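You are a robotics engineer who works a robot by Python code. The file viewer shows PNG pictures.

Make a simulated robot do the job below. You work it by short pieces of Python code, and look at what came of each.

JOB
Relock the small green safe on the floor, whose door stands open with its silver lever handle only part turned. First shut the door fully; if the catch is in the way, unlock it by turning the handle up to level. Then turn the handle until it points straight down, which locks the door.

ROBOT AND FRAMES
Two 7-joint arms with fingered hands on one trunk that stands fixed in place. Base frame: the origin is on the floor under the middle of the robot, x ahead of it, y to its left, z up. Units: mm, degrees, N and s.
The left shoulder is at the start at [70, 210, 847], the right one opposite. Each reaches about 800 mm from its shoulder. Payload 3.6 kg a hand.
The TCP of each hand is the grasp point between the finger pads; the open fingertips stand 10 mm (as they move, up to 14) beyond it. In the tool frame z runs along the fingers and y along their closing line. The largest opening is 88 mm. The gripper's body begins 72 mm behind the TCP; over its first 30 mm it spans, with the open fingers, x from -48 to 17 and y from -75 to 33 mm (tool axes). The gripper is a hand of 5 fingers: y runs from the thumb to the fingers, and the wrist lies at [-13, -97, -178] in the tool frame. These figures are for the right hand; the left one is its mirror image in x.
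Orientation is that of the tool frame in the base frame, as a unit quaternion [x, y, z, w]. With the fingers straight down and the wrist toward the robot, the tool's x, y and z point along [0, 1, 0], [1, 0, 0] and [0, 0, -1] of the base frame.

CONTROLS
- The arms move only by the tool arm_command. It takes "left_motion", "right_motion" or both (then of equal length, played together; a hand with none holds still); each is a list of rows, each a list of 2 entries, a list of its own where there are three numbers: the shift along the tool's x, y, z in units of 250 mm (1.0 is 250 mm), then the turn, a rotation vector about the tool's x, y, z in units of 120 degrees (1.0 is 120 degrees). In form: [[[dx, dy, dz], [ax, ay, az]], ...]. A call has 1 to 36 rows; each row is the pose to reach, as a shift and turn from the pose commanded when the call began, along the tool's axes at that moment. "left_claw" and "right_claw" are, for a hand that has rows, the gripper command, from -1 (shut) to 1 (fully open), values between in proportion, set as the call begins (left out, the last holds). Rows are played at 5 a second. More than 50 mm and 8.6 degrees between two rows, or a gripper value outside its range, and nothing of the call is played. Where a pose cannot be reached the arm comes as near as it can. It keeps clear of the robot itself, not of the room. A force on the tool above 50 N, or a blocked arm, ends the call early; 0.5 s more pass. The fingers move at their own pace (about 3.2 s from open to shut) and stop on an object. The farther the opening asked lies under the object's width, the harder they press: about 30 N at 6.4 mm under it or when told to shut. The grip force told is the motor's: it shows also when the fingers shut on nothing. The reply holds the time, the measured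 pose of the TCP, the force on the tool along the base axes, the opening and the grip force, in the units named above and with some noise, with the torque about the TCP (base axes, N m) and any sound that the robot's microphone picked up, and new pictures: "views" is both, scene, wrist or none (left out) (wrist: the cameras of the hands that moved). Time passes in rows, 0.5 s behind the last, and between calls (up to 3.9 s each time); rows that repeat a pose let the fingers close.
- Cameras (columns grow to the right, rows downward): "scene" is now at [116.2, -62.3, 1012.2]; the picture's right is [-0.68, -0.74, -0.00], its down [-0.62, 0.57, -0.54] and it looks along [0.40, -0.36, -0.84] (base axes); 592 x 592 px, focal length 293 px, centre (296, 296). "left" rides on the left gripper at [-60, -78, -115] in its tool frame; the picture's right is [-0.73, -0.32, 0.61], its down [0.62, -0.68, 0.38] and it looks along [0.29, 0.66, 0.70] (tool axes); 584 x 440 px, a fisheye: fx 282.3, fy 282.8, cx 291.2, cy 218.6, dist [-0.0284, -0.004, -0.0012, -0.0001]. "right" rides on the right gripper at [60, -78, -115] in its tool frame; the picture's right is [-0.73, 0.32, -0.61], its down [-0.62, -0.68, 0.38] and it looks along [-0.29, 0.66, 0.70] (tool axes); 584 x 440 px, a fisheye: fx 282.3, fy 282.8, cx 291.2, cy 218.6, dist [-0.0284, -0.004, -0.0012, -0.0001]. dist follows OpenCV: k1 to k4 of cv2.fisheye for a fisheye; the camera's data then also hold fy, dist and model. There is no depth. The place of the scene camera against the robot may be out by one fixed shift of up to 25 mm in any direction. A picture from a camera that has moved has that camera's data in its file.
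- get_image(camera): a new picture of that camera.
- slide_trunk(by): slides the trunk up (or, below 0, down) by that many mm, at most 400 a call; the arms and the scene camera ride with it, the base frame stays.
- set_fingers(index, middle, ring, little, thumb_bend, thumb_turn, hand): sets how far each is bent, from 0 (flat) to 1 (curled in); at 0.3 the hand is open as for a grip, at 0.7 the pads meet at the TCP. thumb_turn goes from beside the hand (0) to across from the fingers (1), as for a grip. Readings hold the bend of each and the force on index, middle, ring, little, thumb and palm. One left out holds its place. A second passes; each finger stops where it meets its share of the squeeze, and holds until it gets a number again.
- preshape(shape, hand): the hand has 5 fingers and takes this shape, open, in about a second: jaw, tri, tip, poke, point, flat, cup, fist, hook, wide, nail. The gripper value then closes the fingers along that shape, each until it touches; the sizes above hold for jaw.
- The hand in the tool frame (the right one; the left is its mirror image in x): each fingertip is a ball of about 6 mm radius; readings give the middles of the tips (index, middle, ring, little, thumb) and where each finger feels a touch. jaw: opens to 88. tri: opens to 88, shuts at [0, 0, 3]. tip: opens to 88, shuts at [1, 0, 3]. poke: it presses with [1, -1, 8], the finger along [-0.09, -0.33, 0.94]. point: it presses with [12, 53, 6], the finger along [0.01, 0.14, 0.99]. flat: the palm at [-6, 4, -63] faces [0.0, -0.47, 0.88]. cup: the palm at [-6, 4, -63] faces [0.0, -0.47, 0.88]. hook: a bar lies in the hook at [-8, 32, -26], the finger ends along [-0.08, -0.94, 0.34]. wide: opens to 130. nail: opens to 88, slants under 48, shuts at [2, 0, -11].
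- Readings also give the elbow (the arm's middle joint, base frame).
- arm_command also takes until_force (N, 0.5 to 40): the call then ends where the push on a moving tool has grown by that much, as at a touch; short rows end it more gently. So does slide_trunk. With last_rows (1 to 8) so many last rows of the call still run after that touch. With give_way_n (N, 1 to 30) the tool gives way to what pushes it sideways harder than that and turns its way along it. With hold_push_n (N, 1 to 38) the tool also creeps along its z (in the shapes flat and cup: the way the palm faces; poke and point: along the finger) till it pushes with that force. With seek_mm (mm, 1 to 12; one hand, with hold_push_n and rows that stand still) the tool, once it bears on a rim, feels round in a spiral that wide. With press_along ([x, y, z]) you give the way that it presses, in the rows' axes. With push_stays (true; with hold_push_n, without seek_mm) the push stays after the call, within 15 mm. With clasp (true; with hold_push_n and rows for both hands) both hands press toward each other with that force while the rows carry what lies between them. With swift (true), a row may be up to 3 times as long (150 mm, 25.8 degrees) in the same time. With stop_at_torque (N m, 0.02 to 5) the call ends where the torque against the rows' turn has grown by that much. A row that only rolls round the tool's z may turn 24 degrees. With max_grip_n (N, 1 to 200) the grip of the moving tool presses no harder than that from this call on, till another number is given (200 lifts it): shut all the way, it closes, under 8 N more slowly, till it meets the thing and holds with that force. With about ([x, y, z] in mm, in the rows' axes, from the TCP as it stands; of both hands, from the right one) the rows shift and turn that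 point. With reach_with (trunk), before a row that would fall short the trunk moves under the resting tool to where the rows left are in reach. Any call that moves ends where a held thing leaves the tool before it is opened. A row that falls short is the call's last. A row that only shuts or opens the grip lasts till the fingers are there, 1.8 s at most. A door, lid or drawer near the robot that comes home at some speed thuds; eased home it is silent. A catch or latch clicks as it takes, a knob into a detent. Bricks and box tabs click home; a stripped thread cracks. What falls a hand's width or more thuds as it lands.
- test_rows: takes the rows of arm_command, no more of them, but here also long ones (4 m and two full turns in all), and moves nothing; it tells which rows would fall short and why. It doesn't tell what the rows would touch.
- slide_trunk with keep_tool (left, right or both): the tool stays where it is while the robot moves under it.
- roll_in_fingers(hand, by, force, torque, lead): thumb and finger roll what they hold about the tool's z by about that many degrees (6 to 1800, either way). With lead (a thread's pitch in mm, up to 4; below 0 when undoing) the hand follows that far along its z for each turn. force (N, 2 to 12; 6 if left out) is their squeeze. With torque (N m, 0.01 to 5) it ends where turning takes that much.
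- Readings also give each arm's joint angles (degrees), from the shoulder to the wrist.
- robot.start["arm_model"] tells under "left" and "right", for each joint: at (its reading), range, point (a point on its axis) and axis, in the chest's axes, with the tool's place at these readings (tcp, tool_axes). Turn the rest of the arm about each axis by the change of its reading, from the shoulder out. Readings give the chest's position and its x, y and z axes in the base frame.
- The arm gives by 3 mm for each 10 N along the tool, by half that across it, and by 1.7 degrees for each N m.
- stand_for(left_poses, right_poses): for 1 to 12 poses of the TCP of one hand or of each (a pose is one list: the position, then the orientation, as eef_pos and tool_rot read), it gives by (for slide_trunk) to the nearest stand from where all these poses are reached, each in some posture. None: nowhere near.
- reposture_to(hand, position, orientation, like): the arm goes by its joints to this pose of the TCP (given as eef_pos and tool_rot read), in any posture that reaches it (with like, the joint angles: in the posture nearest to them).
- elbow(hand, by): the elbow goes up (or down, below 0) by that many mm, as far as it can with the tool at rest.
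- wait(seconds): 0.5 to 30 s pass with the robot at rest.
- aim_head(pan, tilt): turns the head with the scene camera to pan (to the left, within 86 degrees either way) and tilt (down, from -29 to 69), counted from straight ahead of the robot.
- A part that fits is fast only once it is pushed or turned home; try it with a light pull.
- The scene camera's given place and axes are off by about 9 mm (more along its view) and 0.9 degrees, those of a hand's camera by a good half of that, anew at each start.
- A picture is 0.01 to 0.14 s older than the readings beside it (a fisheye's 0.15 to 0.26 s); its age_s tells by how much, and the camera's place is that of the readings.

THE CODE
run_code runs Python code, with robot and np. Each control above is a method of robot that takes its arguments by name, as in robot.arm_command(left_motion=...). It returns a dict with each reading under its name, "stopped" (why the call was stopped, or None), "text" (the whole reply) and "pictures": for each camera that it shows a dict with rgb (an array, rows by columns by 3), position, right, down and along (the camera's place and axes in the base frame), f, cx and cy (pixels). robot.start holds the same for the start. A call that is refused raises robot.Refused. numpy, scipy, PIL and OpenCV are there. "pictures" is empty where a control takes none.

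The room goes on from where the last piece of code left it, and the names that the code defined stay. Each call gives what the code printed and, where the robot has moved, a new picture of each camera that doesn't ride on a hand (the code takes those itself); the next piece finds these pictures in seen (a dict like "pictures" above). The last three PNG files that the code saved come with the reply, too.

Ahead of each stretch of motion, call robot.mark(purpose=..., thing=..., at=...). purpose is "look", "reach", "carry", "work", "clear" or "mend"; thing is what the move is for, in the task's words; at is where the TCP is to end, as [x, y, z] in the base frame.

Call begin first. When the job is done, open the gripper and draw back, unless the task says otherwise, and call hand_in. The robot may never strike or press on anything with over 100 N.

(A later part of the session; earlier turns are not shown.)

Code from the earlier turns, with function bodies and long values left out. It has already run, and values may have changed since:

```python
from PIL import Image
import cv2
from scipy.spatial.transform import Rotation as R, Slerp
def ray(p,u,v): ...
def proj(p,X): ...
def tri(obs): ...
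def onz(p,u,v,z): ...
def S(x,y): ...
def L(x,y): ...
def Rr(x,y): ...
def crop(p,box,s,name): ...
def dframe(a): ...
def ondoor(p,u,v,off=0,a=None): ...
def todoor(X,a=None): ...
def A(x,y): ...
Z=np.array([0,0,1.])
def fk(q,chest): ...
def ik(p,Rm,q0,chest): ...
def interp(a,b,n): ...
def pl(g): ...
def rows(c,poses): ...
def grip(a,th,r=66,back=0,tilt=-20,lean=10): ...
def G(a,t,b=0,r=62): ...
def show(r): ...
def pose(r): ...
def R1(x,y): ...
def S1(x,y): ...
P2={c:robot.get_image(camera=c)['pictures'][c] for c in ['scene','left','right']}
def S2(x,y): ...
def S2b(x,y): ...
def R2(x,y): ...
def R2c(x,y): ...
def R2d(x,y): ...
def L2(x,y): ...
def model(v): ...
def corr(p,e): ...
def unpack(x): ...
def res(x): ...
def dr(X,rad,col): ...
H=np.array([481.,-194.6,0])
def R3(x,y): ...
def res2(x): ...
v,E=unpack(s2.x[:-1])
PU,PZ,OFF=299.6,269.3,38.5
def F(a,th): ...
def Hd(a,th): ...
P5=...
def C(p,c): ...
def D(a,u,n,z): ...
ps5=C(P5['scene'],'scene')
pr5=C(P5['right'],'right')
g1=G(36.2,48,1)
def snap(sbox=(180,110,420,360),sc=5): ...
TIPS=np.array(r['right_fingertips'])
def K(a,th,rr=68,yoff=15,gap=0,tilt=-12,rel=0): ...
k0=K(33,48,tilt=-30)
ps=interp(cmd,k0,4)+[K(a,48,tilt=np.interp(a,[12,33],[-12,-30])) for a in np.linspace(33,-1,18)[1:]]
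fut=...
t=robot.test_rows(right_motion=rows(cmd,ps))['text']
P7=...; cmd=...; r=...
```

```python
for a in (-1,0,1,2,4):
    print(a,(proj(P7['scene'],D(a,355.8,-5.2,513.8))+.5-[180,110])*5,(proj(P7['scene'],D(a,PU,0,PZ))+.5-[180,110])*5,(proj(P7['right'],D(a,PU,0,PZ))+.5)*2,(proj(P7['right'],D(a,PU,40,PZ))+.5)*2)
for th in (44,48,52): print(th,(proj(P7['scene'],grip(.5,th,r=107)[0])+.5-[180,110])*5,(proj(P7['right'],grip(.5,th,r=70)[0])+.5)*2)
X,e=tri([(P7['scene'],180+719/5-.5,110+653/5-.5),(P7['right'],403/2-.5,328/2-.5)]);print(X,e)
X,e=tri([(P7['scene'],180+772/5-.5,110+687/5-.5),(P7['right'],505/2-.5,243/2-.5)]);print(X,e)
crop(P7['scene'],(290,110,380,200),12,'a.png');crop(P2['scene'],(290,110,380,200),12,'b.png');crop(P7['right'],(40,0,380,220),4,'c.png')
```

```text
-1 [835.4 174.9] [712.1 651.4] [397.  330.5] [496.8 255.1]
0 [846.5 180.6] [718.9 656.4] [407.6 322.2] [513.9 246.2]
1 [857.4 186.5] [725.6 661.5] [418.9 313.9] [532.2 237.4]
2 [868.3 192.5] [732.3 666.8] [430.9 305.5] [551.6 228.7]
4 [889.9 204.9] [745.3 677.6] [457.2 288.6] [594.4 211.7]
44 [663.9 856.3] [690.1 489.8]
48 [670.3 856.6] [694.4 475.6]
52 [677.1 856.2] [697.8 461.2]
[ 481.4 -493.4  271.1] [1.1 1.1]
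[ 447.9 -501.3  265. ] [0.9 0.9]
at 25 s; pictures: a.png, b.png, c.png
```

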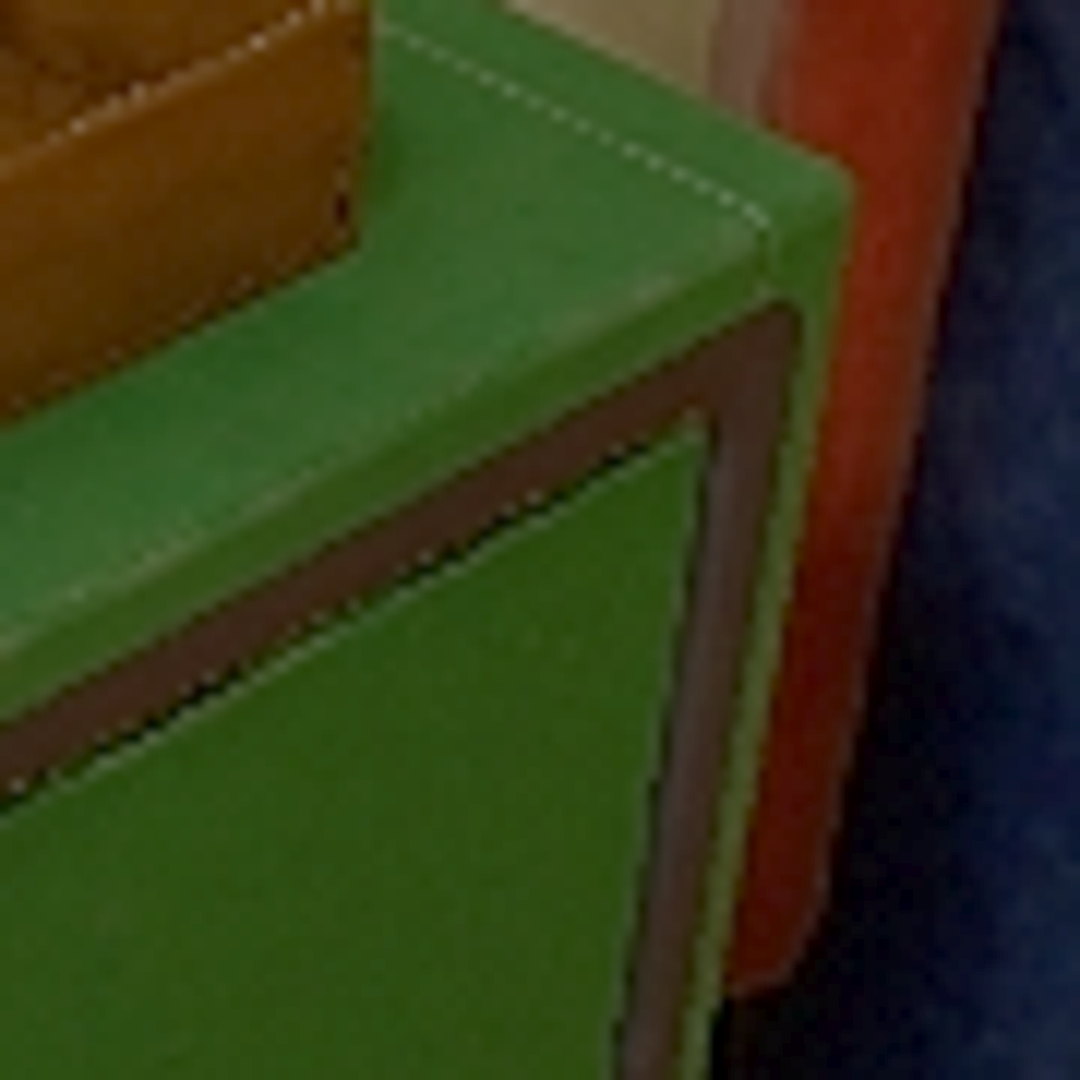

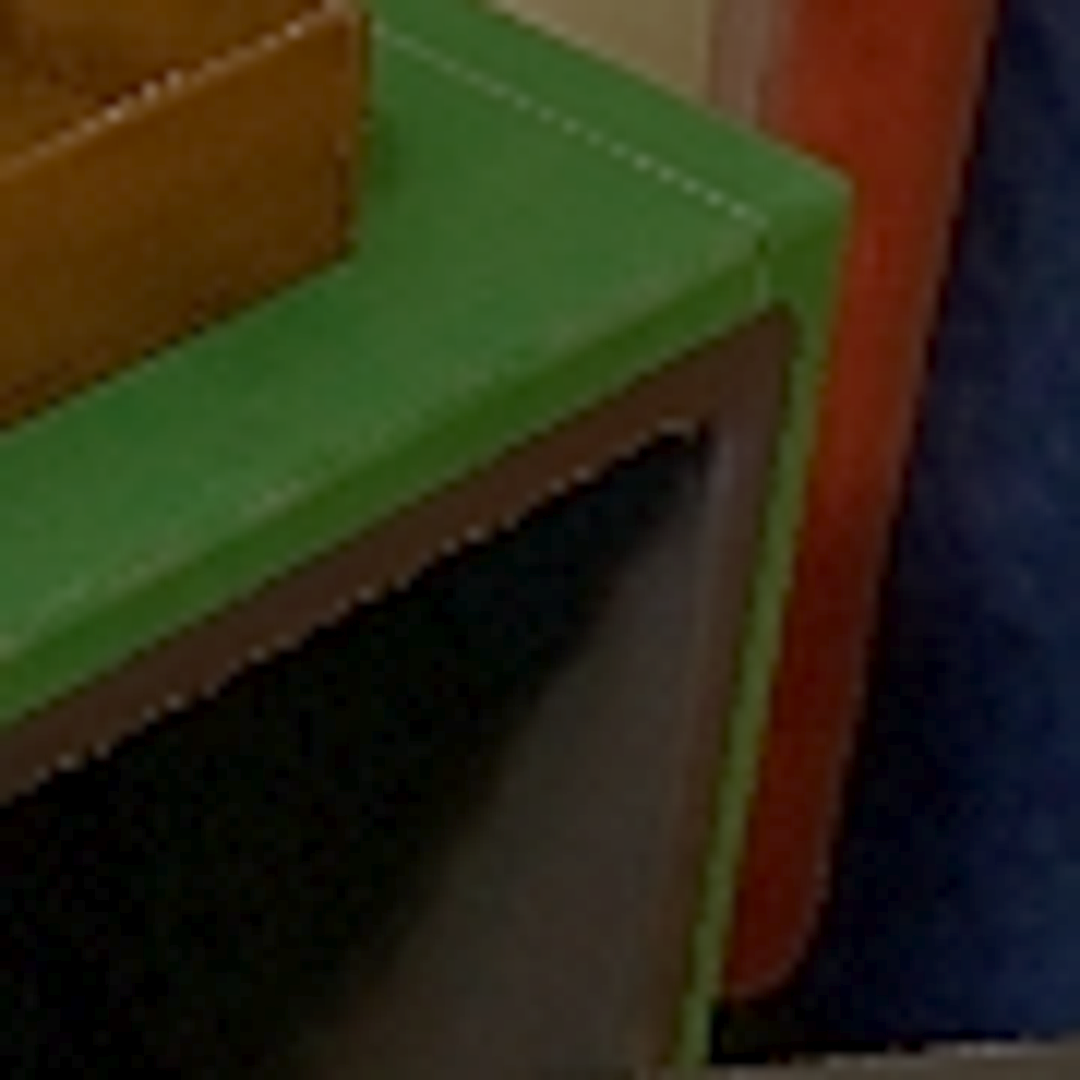

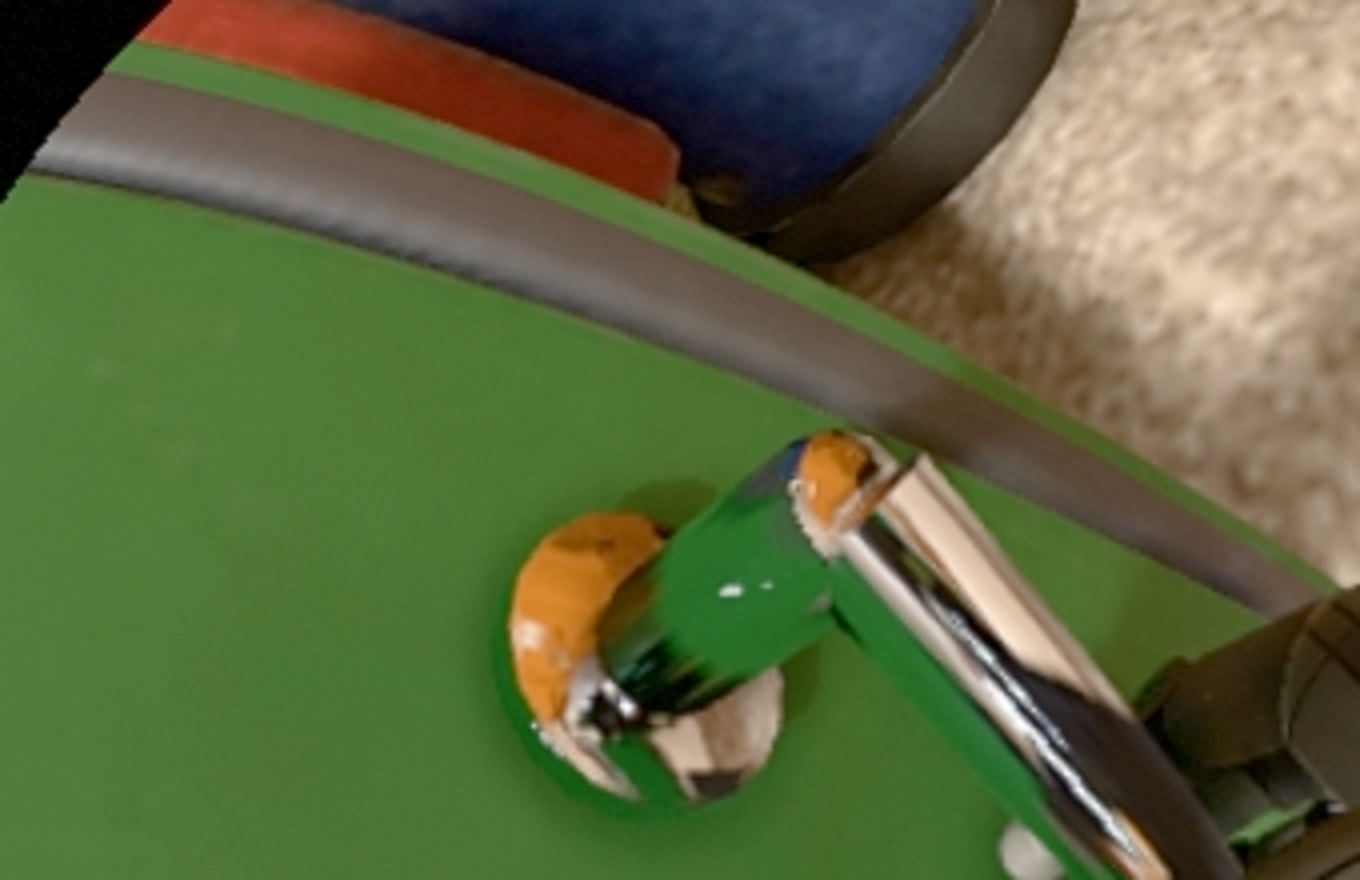

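```python
ps=[K(0,48,rr=70,yoff=10,gap=6),K(0,50,rr=77,yoff=0,gap=6),K(0,53,rr=83,yoff=-8,gap=6),K(0,56,rr=86,yoff=-13,gap=5.5)]+[K(0,t_,rr=86,yoff=-15,gap=5.5) for t_ in np.linspace(60,87,8)]
t=robot.test_rows(right_motion=rows(cmd,ps))['text'];print(t)
if 'every row' in t:
    robot.mark(purpose='work',thing='silver lever handle',at=[float(x) for x in ps[-1][0]])
    r=robot.arm_command(right_motion=rows(cmd,ps),until_force=32); show(r); cmd=ps[-1] if not r['stopped'] else pose(r); print(ps[-1][0])
    P8=snap()
    for th in (60,70,80,90): print(th,(proj(P8['scene'],grip(0,th,r=107)[0])+.5-[180,110])*5,(proj(P8['right'],grip(0,th,r=50)[0])+.5)*2)
```

```text
every row is in reach
right fingertips at the last pose, as now bent (base frame): [[475.0, -541.0, 185.0], [472.0, -539.0, 171.0], [466.0, -539.0, 158.0], [453.0, -540.0, 148.0], [474.0, -467.0, 184.0]]
stopped None
time_s: 29.4
right_eef_pos: [470.2, -498.0, 184.3]
right_tool_rot: [0.778, -0.025, 0.628, -0.019]
right_wrist_force: [-3.3, 15.4, 10.5]
right_torque: [0.22, 0.29, -0.34]
right_finger_gap: 60.0
right_finger_force: 0.0
right_shape: jaw
right_bend: [0.42, 0.42, 0.42, 0.42, 0.43, 0.98]
right_finger forces: [0.0, 0.1, 0.0, 0.0, 17.8, 0.0]
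right_fingertips: [[5.4, 37.0, 2.7], [-9.1, 35.6, 2.1], [-23.1, 36.7, -0.4], [-36.5, 37.8, -10.8], [0.1, -37.3, 2.1]]
right_touch: [-, -, -, -, [1.4, -34.0, -31.6]]
right_joint angles: [8.2, -0.7, 51.3, 55.1, -34.0, 20.0, 108.4]
right_elbow: [131.0, -228.7, 387.1]
right joints allow a turn about the tool's z of: [140.0, -20.0]
trunk travel left (down, up): [-222.0, 718.0]
chest position: [-1.5, 0.9, 687.2]
[ 469.9 -504.7  182.6]
60 [689.3 851.8] [499.3 495.7]
70 [708.7 844.2] [529.8 473.1]
80 [729.3 832.8] [552.8 446.1]
90 [750.5 817.8] [569.  416.1]
at 29 s; pictures: scene, a.png, b.png
```

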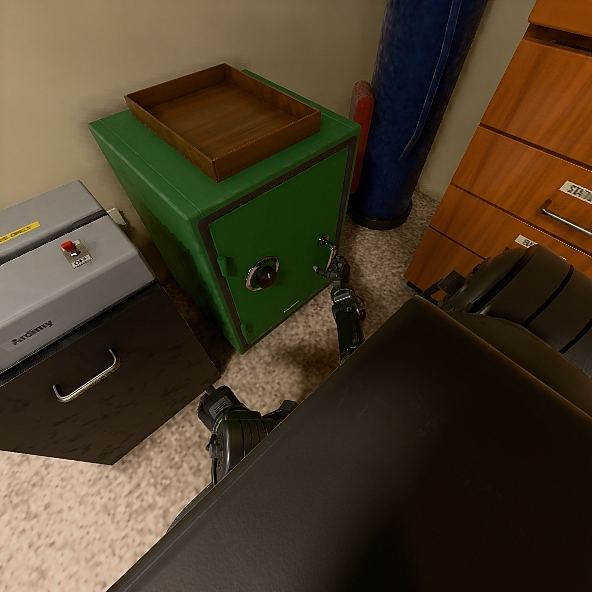

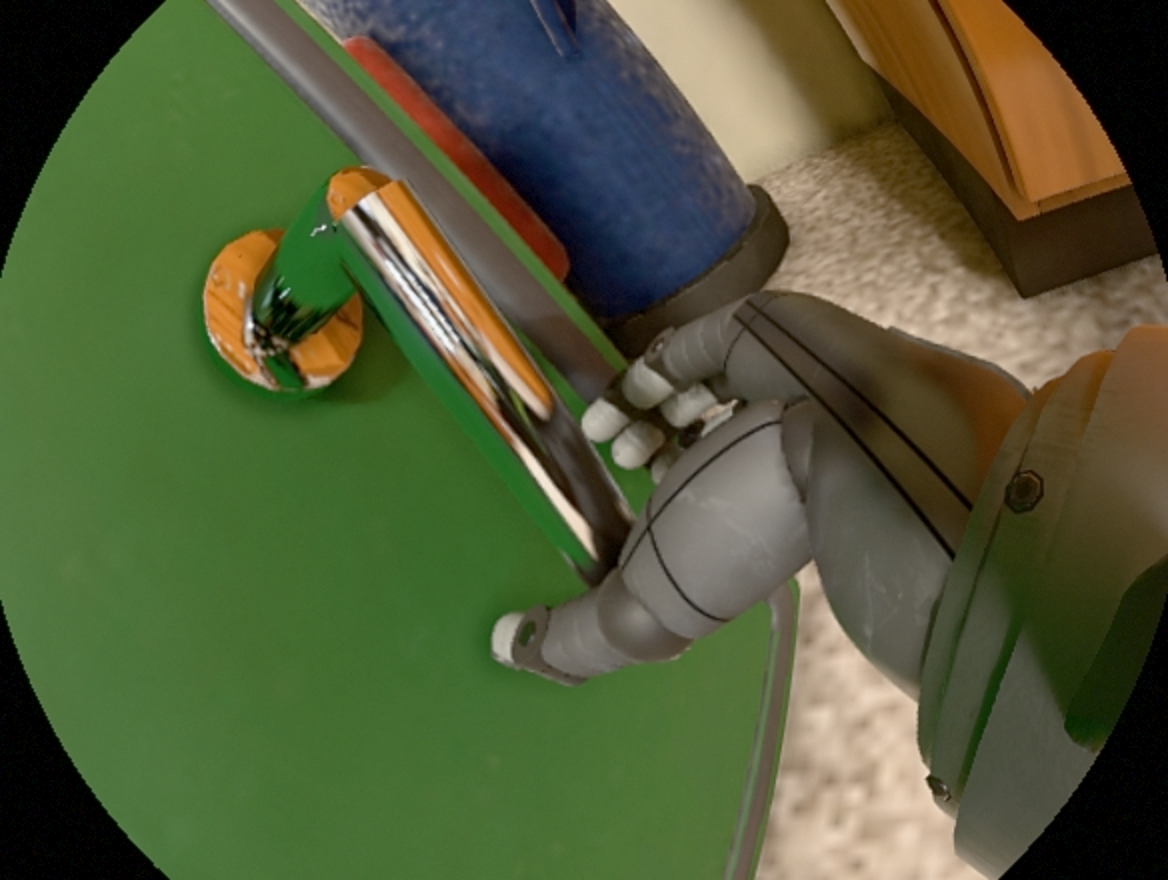

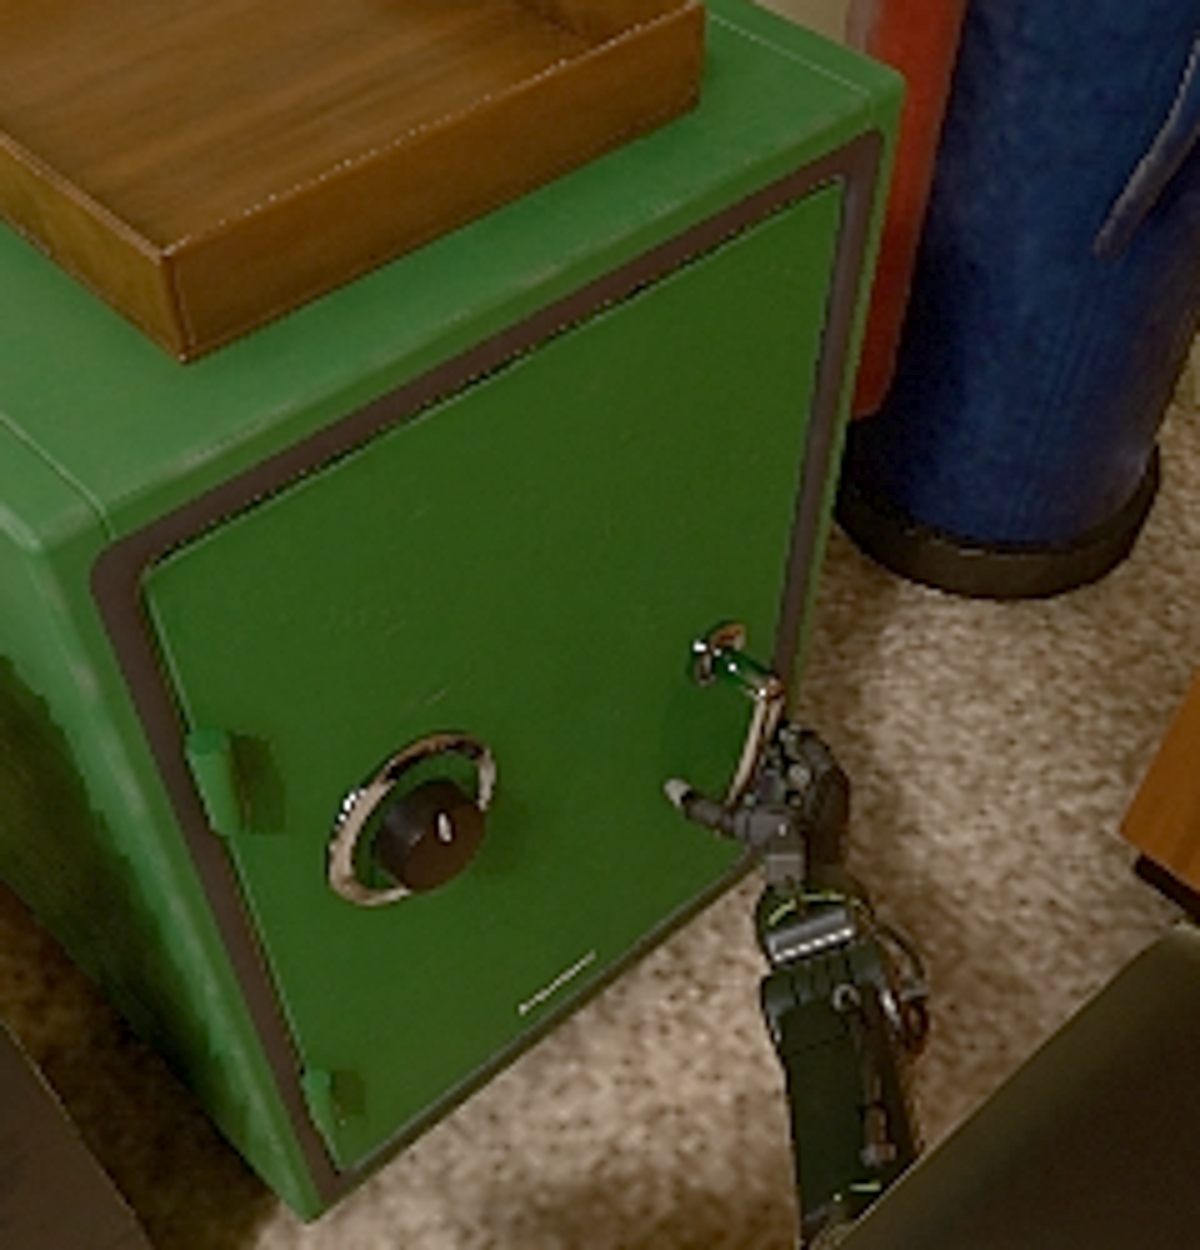

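```python
ps=[]
for t_ in np.linspace(87,106,9)[1:]:
    f=F(0,t_); k=K(0,t_,rr=86,yoff=-15,gap=5.5)
    cpt=k[0]+k[1].apply([1.4,-25,-31.6])
    Rn=K(0,min(t_,92),rr=86,yoff=-15,gap=5.5)[1]
    ps.append((cpt-Rn.apply([1.4,-25,-31.6]),Rn))
t=robot.test_rows(right_motion=rows(cmd,ps))['text'];print(t)
if 'every row' in t:
    robot.mark(purpose='work',thing='silver lever handle',at=[float(x) for x in ps[-1][0]])
    r=robot.arm_command(right_motion=rows(cmd,ps),until_force=13); show(r); cmd=ps[-1] if not r['stopped'] else pose(r); print(ps[-1][0])
    P9=snap()
    for th in (80,85,90,95): print(th,(proj(P9['scene'],grip(0,th,r=80)[0])+.5-[180,110])*5,(proj(P9['right'],grip(0,th,r=0)[0])+.5)*2,(proj(P9['right'],grip(0,th,r=60)[0])+.5)*2)
```

```text
every row is in reach
right fingertips at the last pose, as now bent (base frame): [[474.0, -567.0, 190.0], [471.0, -567.0, 176.0], [466.0, -568.0, 163.0], [452.0, -569.0, 153.0], [473.0, -493.0, 183.0]]
stopped stopped in row 8 (right hand): the force on the tool changed by as much as was asked; the commanded pose now lies on the row's line, as far along as the tool got
time_s: 31.6
right_eef_pos: [471.5, -513.1, 181.7]
right_tool_rot: [0.779, 0.0, 0.626, 0.02]
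right_wrist_force: [-4.1, 19.5, 6.1]
right_torque: [-0.03, 0.09, -0.38]
right_finger_gap: 60.0
right_finger_force: 0.0
right_shape: jaw
right_bend: [0.44, 0.42, 0.42, 0.42, 0.43, 1.0]
right_finger forces: [7.8, 0.1, 0.2, 0.0, 11.2, 0.0]
right_fingertips: [[5.6, 33.1, 4.3], [-9.1, 35.6, 2.1], [-23.1, 36.7, -0.4], [-36.5, 37.8, -10.8], [-0.8, -31.6, 3.0]]
right_touch: [[8.8, 37.2, 8.4], -, -, -, [0.8, -31.1, -29.5]]
right_joint angles: [11.9, 0.7, 57.8, 48.9, -37.5, 27.0, 102.7]
right_elbow: [147.4, -239.9, 386.7]
right joints allow a turn about the tool's z of: [140.0, -20.0]
trunk travel left (down, up): [-222.0, 718.0]
chest position: [0.3, -0.4, 685.5]
heard: thud
stopped in row 8 (right hand): the force on the tool changed by as much as was asked; the commanded pose now lies on the row's line, as far along as the tool got
[ 469.9 -531.4  184.4]
80 [737.8 799.8] [351.9 229.6] [543.1 523.4]
85 [745.9 794.5] [351.9 229.6] [555.9 504.4]
90 [754.  788.5] [351.9 229.6] [566.6 484.8]
95 [762.3 781.9] [351.9 229.6] [575.3 464.8]
at 32 s; pictures: scene, a.png, b.png
```

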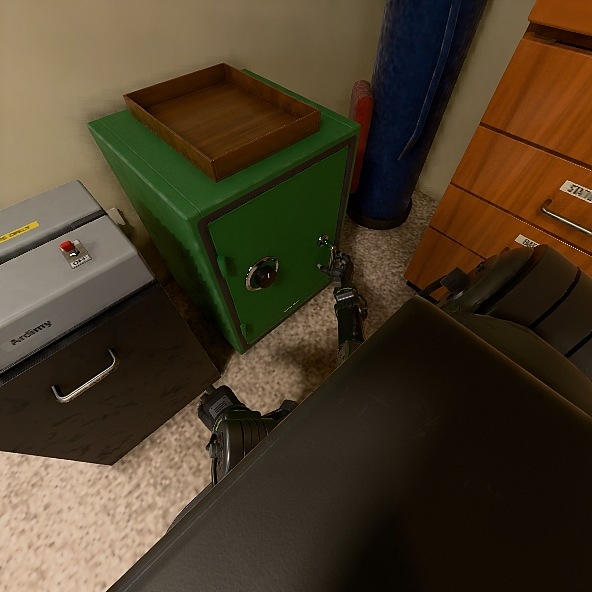

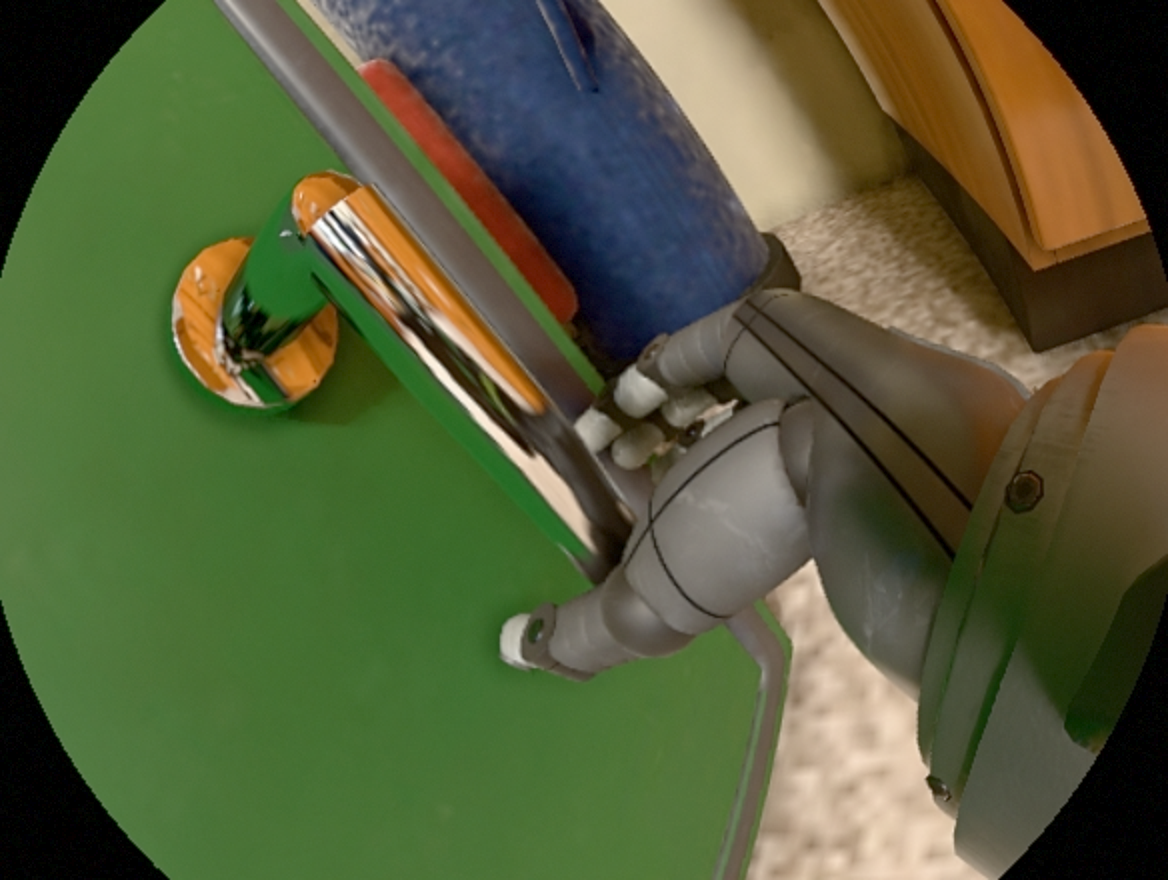

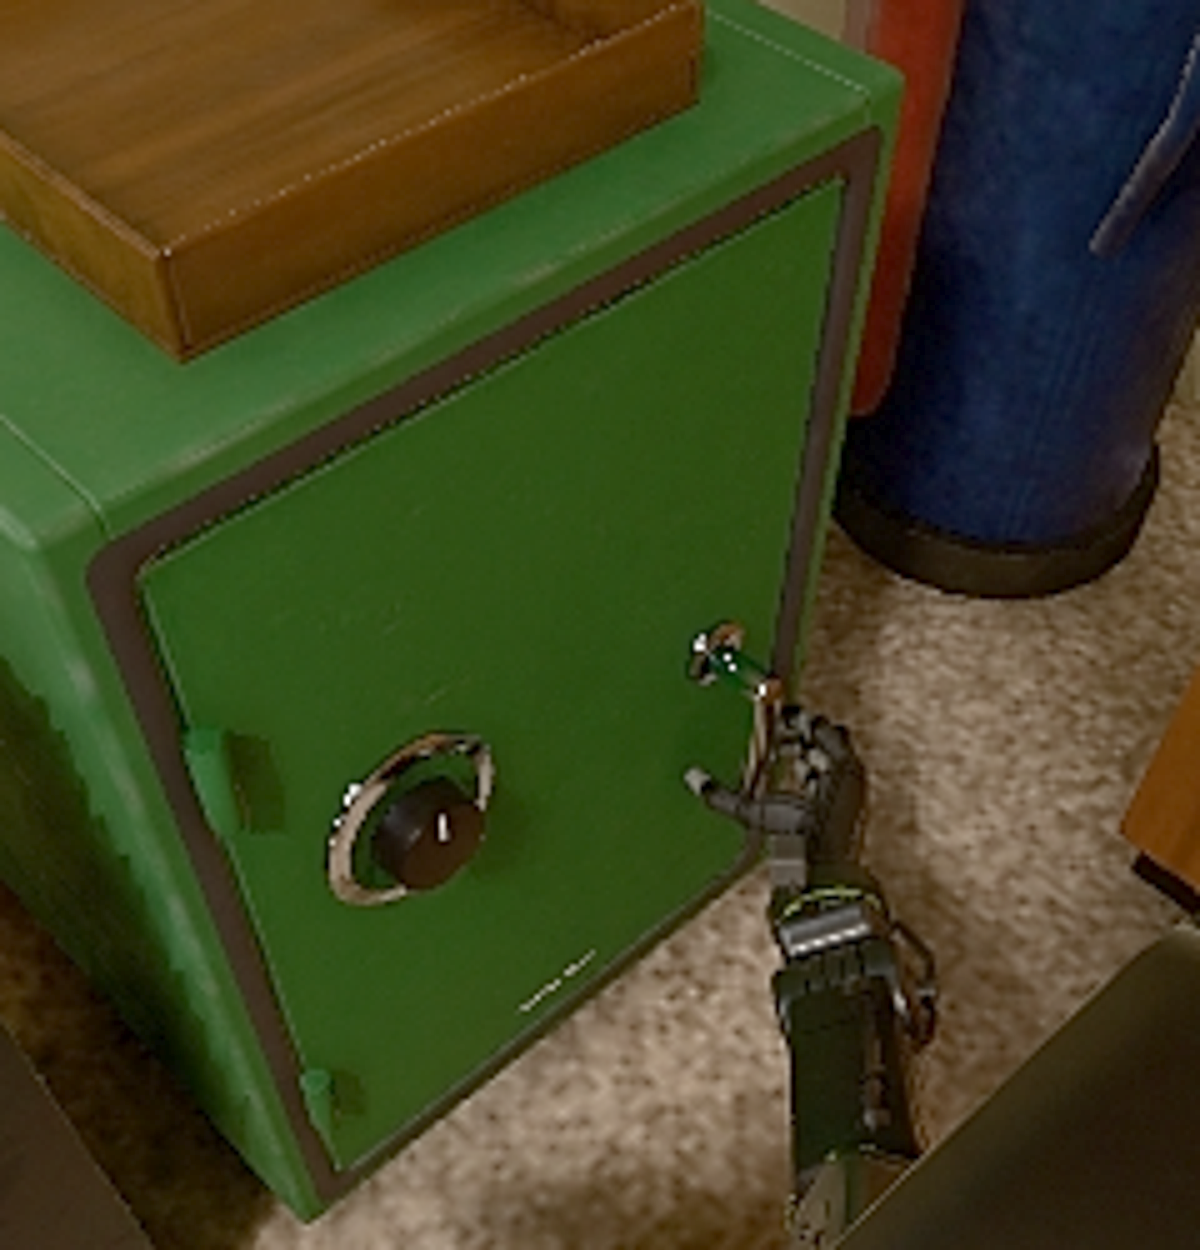

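```python
crop(P9['right'],(80,70,340,310),5,'a.png')
def lever_angle(p,e1,e2,sc=2,o=(0,0)):
    ns=[]
    for e in (e1,e2):
        ds=np.array([ray(p,o[0]+x/sc-.5,o[1]+y/sc-.5)[1] for x,y in e]);n_=np.linalg.svd(ds)[2][-1];ns.append(n_*np.sign(n_[1]))
    nm=ns[0]+ns[1];d=np.cross(nm,[1,0,0]);d*=-np.sign(d[2]);d2=np.cross(*ns);d2*=-np.sign(d2[2])
    return np.degrees(np.arctan2(-d[2],d[1])),100*d2/np.linalg.norm(d2),50*nm
print(lever_angle(P9['right'],[(385,196),(470,302),(560,415),(632,513)],[(335,305),(400,378),(480,462),(585,578)]))
print('frame',lever_angle(P9['right'],[(275,0),(400,152),(500,280),(590,396)],[(215,0),(280,85),(340,160)]))
# picture rectified onto the lever's plane
ys=np.linspace(-430,-560,780);zs=np.linspace(300,170,780)
mp=np.array([[proj(P9['right'],[442.5,y,z]) for y in ys[::10]] for z in zs[::10]],np.float32)
mp=cv2.resize(mp,(780,780));im=cv2.remap(P9['right']['rgb'],mp[...,0],mp[...,1],cv2.INTER_CUBIC)
for x in range(0,780,60): im[::4,x]=(255,0,255)
Image.fromarray(im).save('b.png')
```

```text
(np.float64(89.49212312653808), array([  9.3,  -7.6, -99.3]), array([67.4, 73.3,  0.6]))
frame (np.float64(89.46750603346707), array([ -1.7,   2.9, -99.9]), array([75.4, 65.5,  0.6]))
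at 32 s; pictures: a.png, b.png
```

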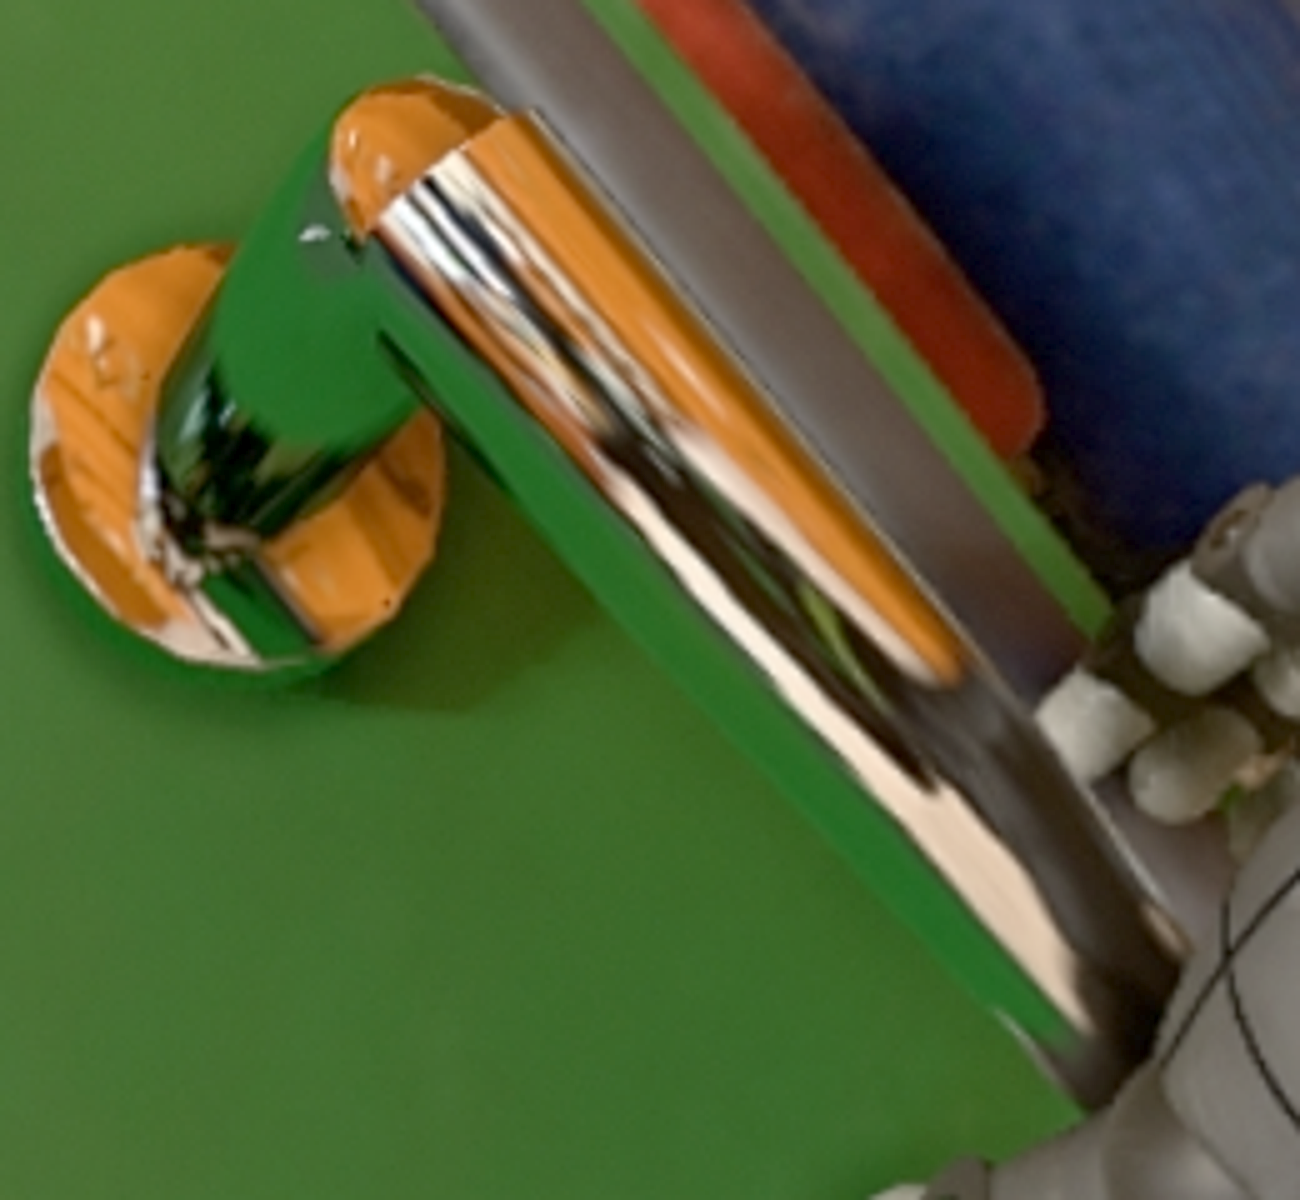

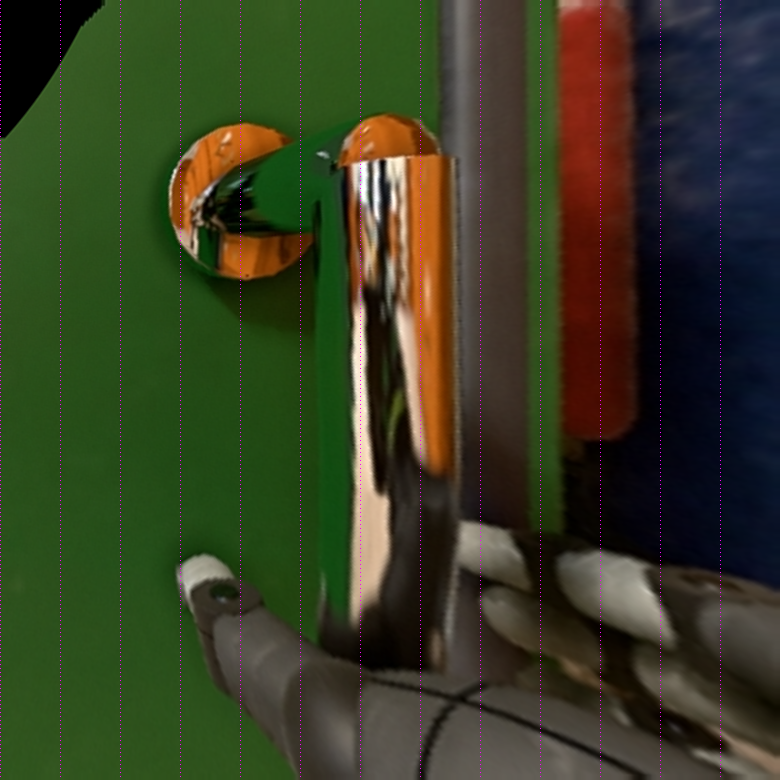

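```python
cmd=pose(r)
ps=[(cmd[0]+np.array(d),cmd[1]) for d in [(-4,9,0),(-13,16,0),(-32,19,2),(-58,19,8),(-86,19,20),(-108,19,35),(-120,19,45)]]
t=robot.test_rows(right_motion=rows(cmd,ps))['text'];print(t)
if 'every row' in t:
    robot.mark(purpose='clear',thing='silver lever handle',at=[float(x) for x in ps[-1][0]])
    r=robot.arm_command(right_motion=rows(cmd,ps),right_claw=1); show(r)
    P10=snap()
    for th in (85,90,95): print(th,(proj(P10['scene'],grip(0,th,r=107)[0])+.5-[180,110])*5,(proj(P10['right'],grip(0,th,r=0)[0])+.5)*2,(proj(P10['right'],grip(0,th,r=107)[0])+.5)*2)
```

```text
every row is in reach
right fingertips at the last pose, as now bent (base frame): [[355.0, -535.0, 233.0], [351.0, -537.0, 218.0], [345.0, -538.0, 205.0], [332.0, -540.0, 195.0], [354.0, -469.0, 224.0]]
stopped None
time_s: 33.6
right_eef_pos: [349.6, -500.2, 227.0]
right_tool_rot: [0.775, 0.003, 0.631, 0.015]
right_wrist_force: [-0.5, 0.7, 0.0]
right_torque: [0.0, -0.01, 0.0]
right_finger_gap: 77.9
right_finger_force: 0.0
right_shape: jaw
right_bend: [0.31, 0.3, 0.3, 0.33, 0.37, 0.97]
right_finger forces: [0.0, 0.0, 0.0, 0.0, 0.1, 0.0]
right_fingertips: [[5.3, 48.5, 2.0], [-8.8, 50.0, 3.2], [-22.6, 49.5, -0.1], [-36.5, 45.6, -15.1], [-0.1, -49.8, 0.2]]
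right_joint angles: [-18.8, -1.7, 39.9, 82.2, -6.2, 15.3, 98.0]
right_elbow: [-8.8, -220.2, 387.0]
right joints allow a turn about the tool's z of: [180.0, -70.0]
trunk travel left (down, up): [-222.0, 718.0]
chest position: [0.5, 0.4, 686.3]
85 [739.7 824.7] [314.4 494. ] [496.3 677.3]
90 [750.4 816.8] [314.4 494. ] [505.5 659.7]
95 [761.1 808.2] [314.4 494. ] [513.3 641.5]
at 34 s; pictures: scene, a.png, b.png
```

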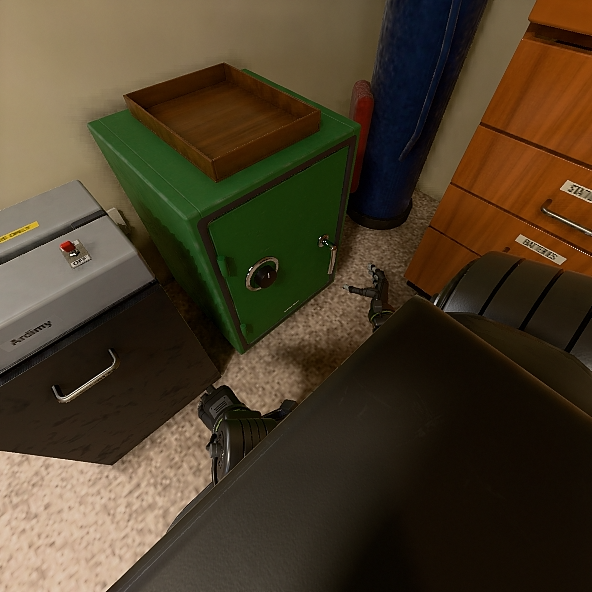

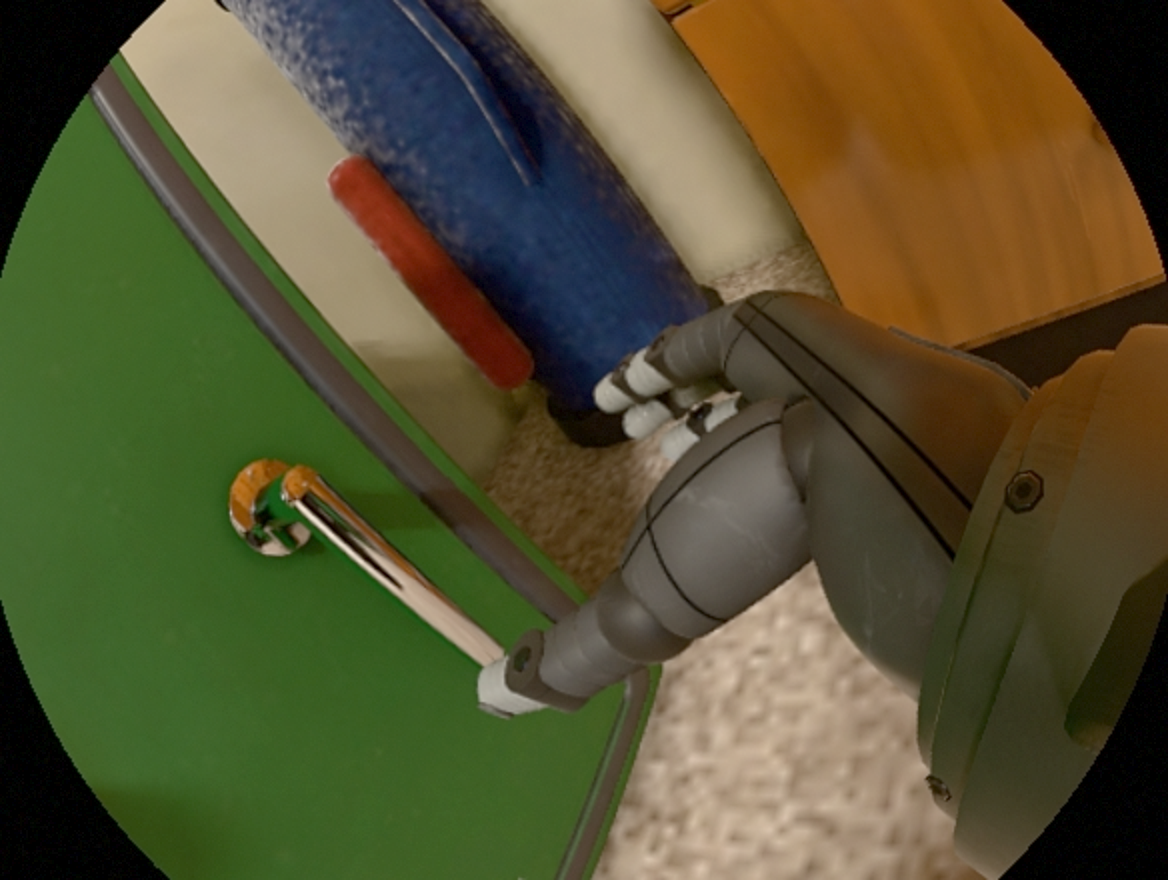

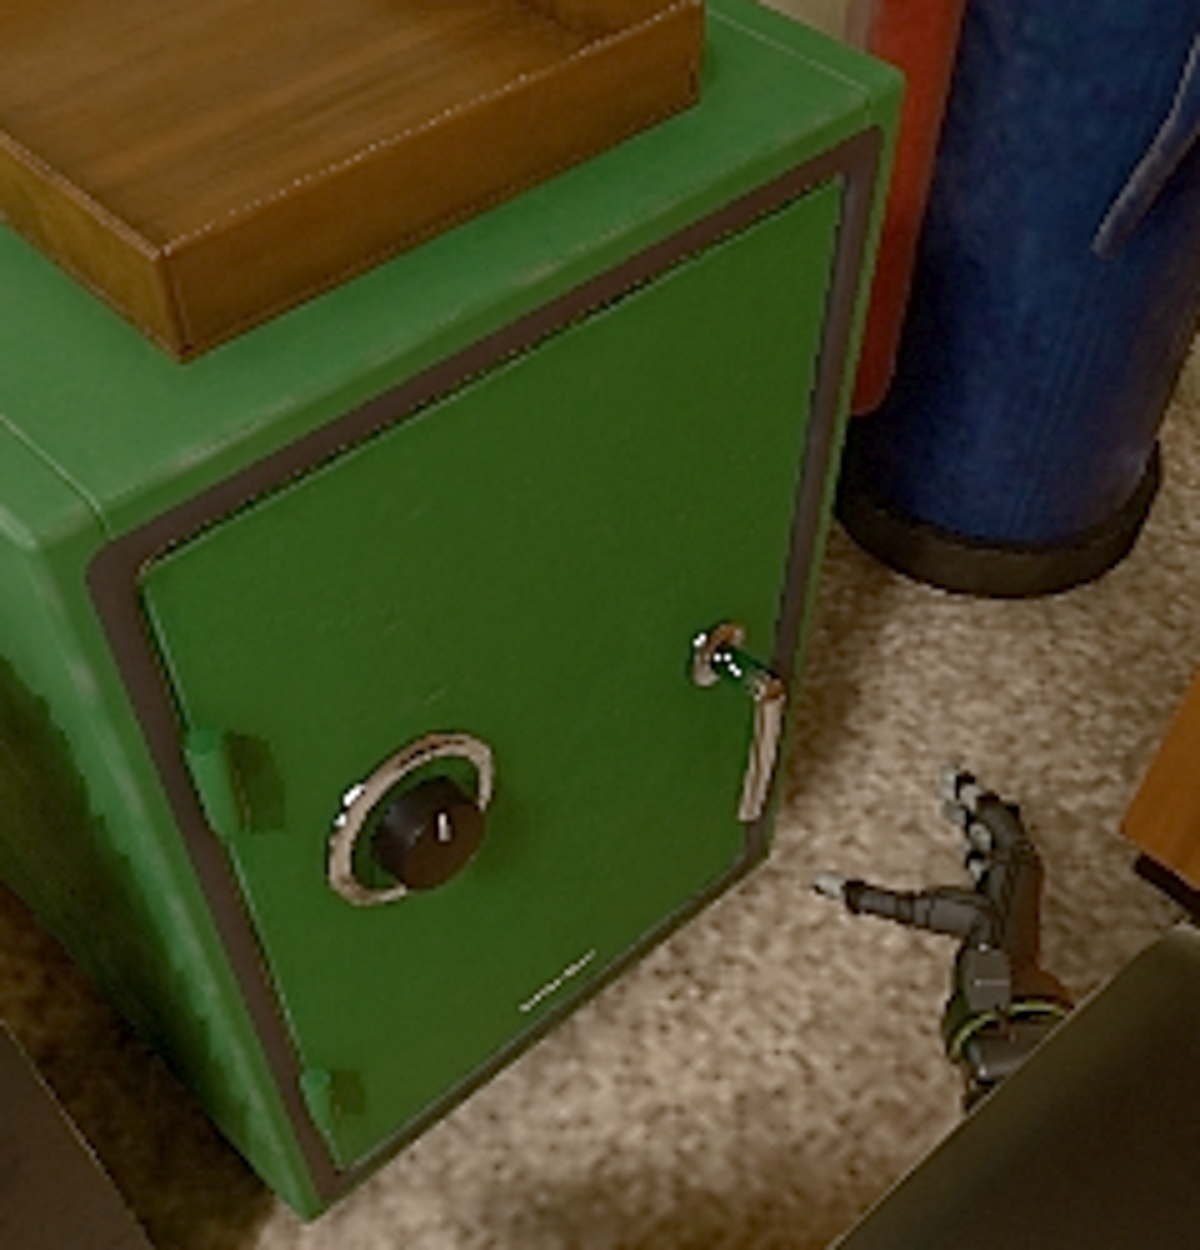

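Request:
hand_in()

```text
Handed in.
```

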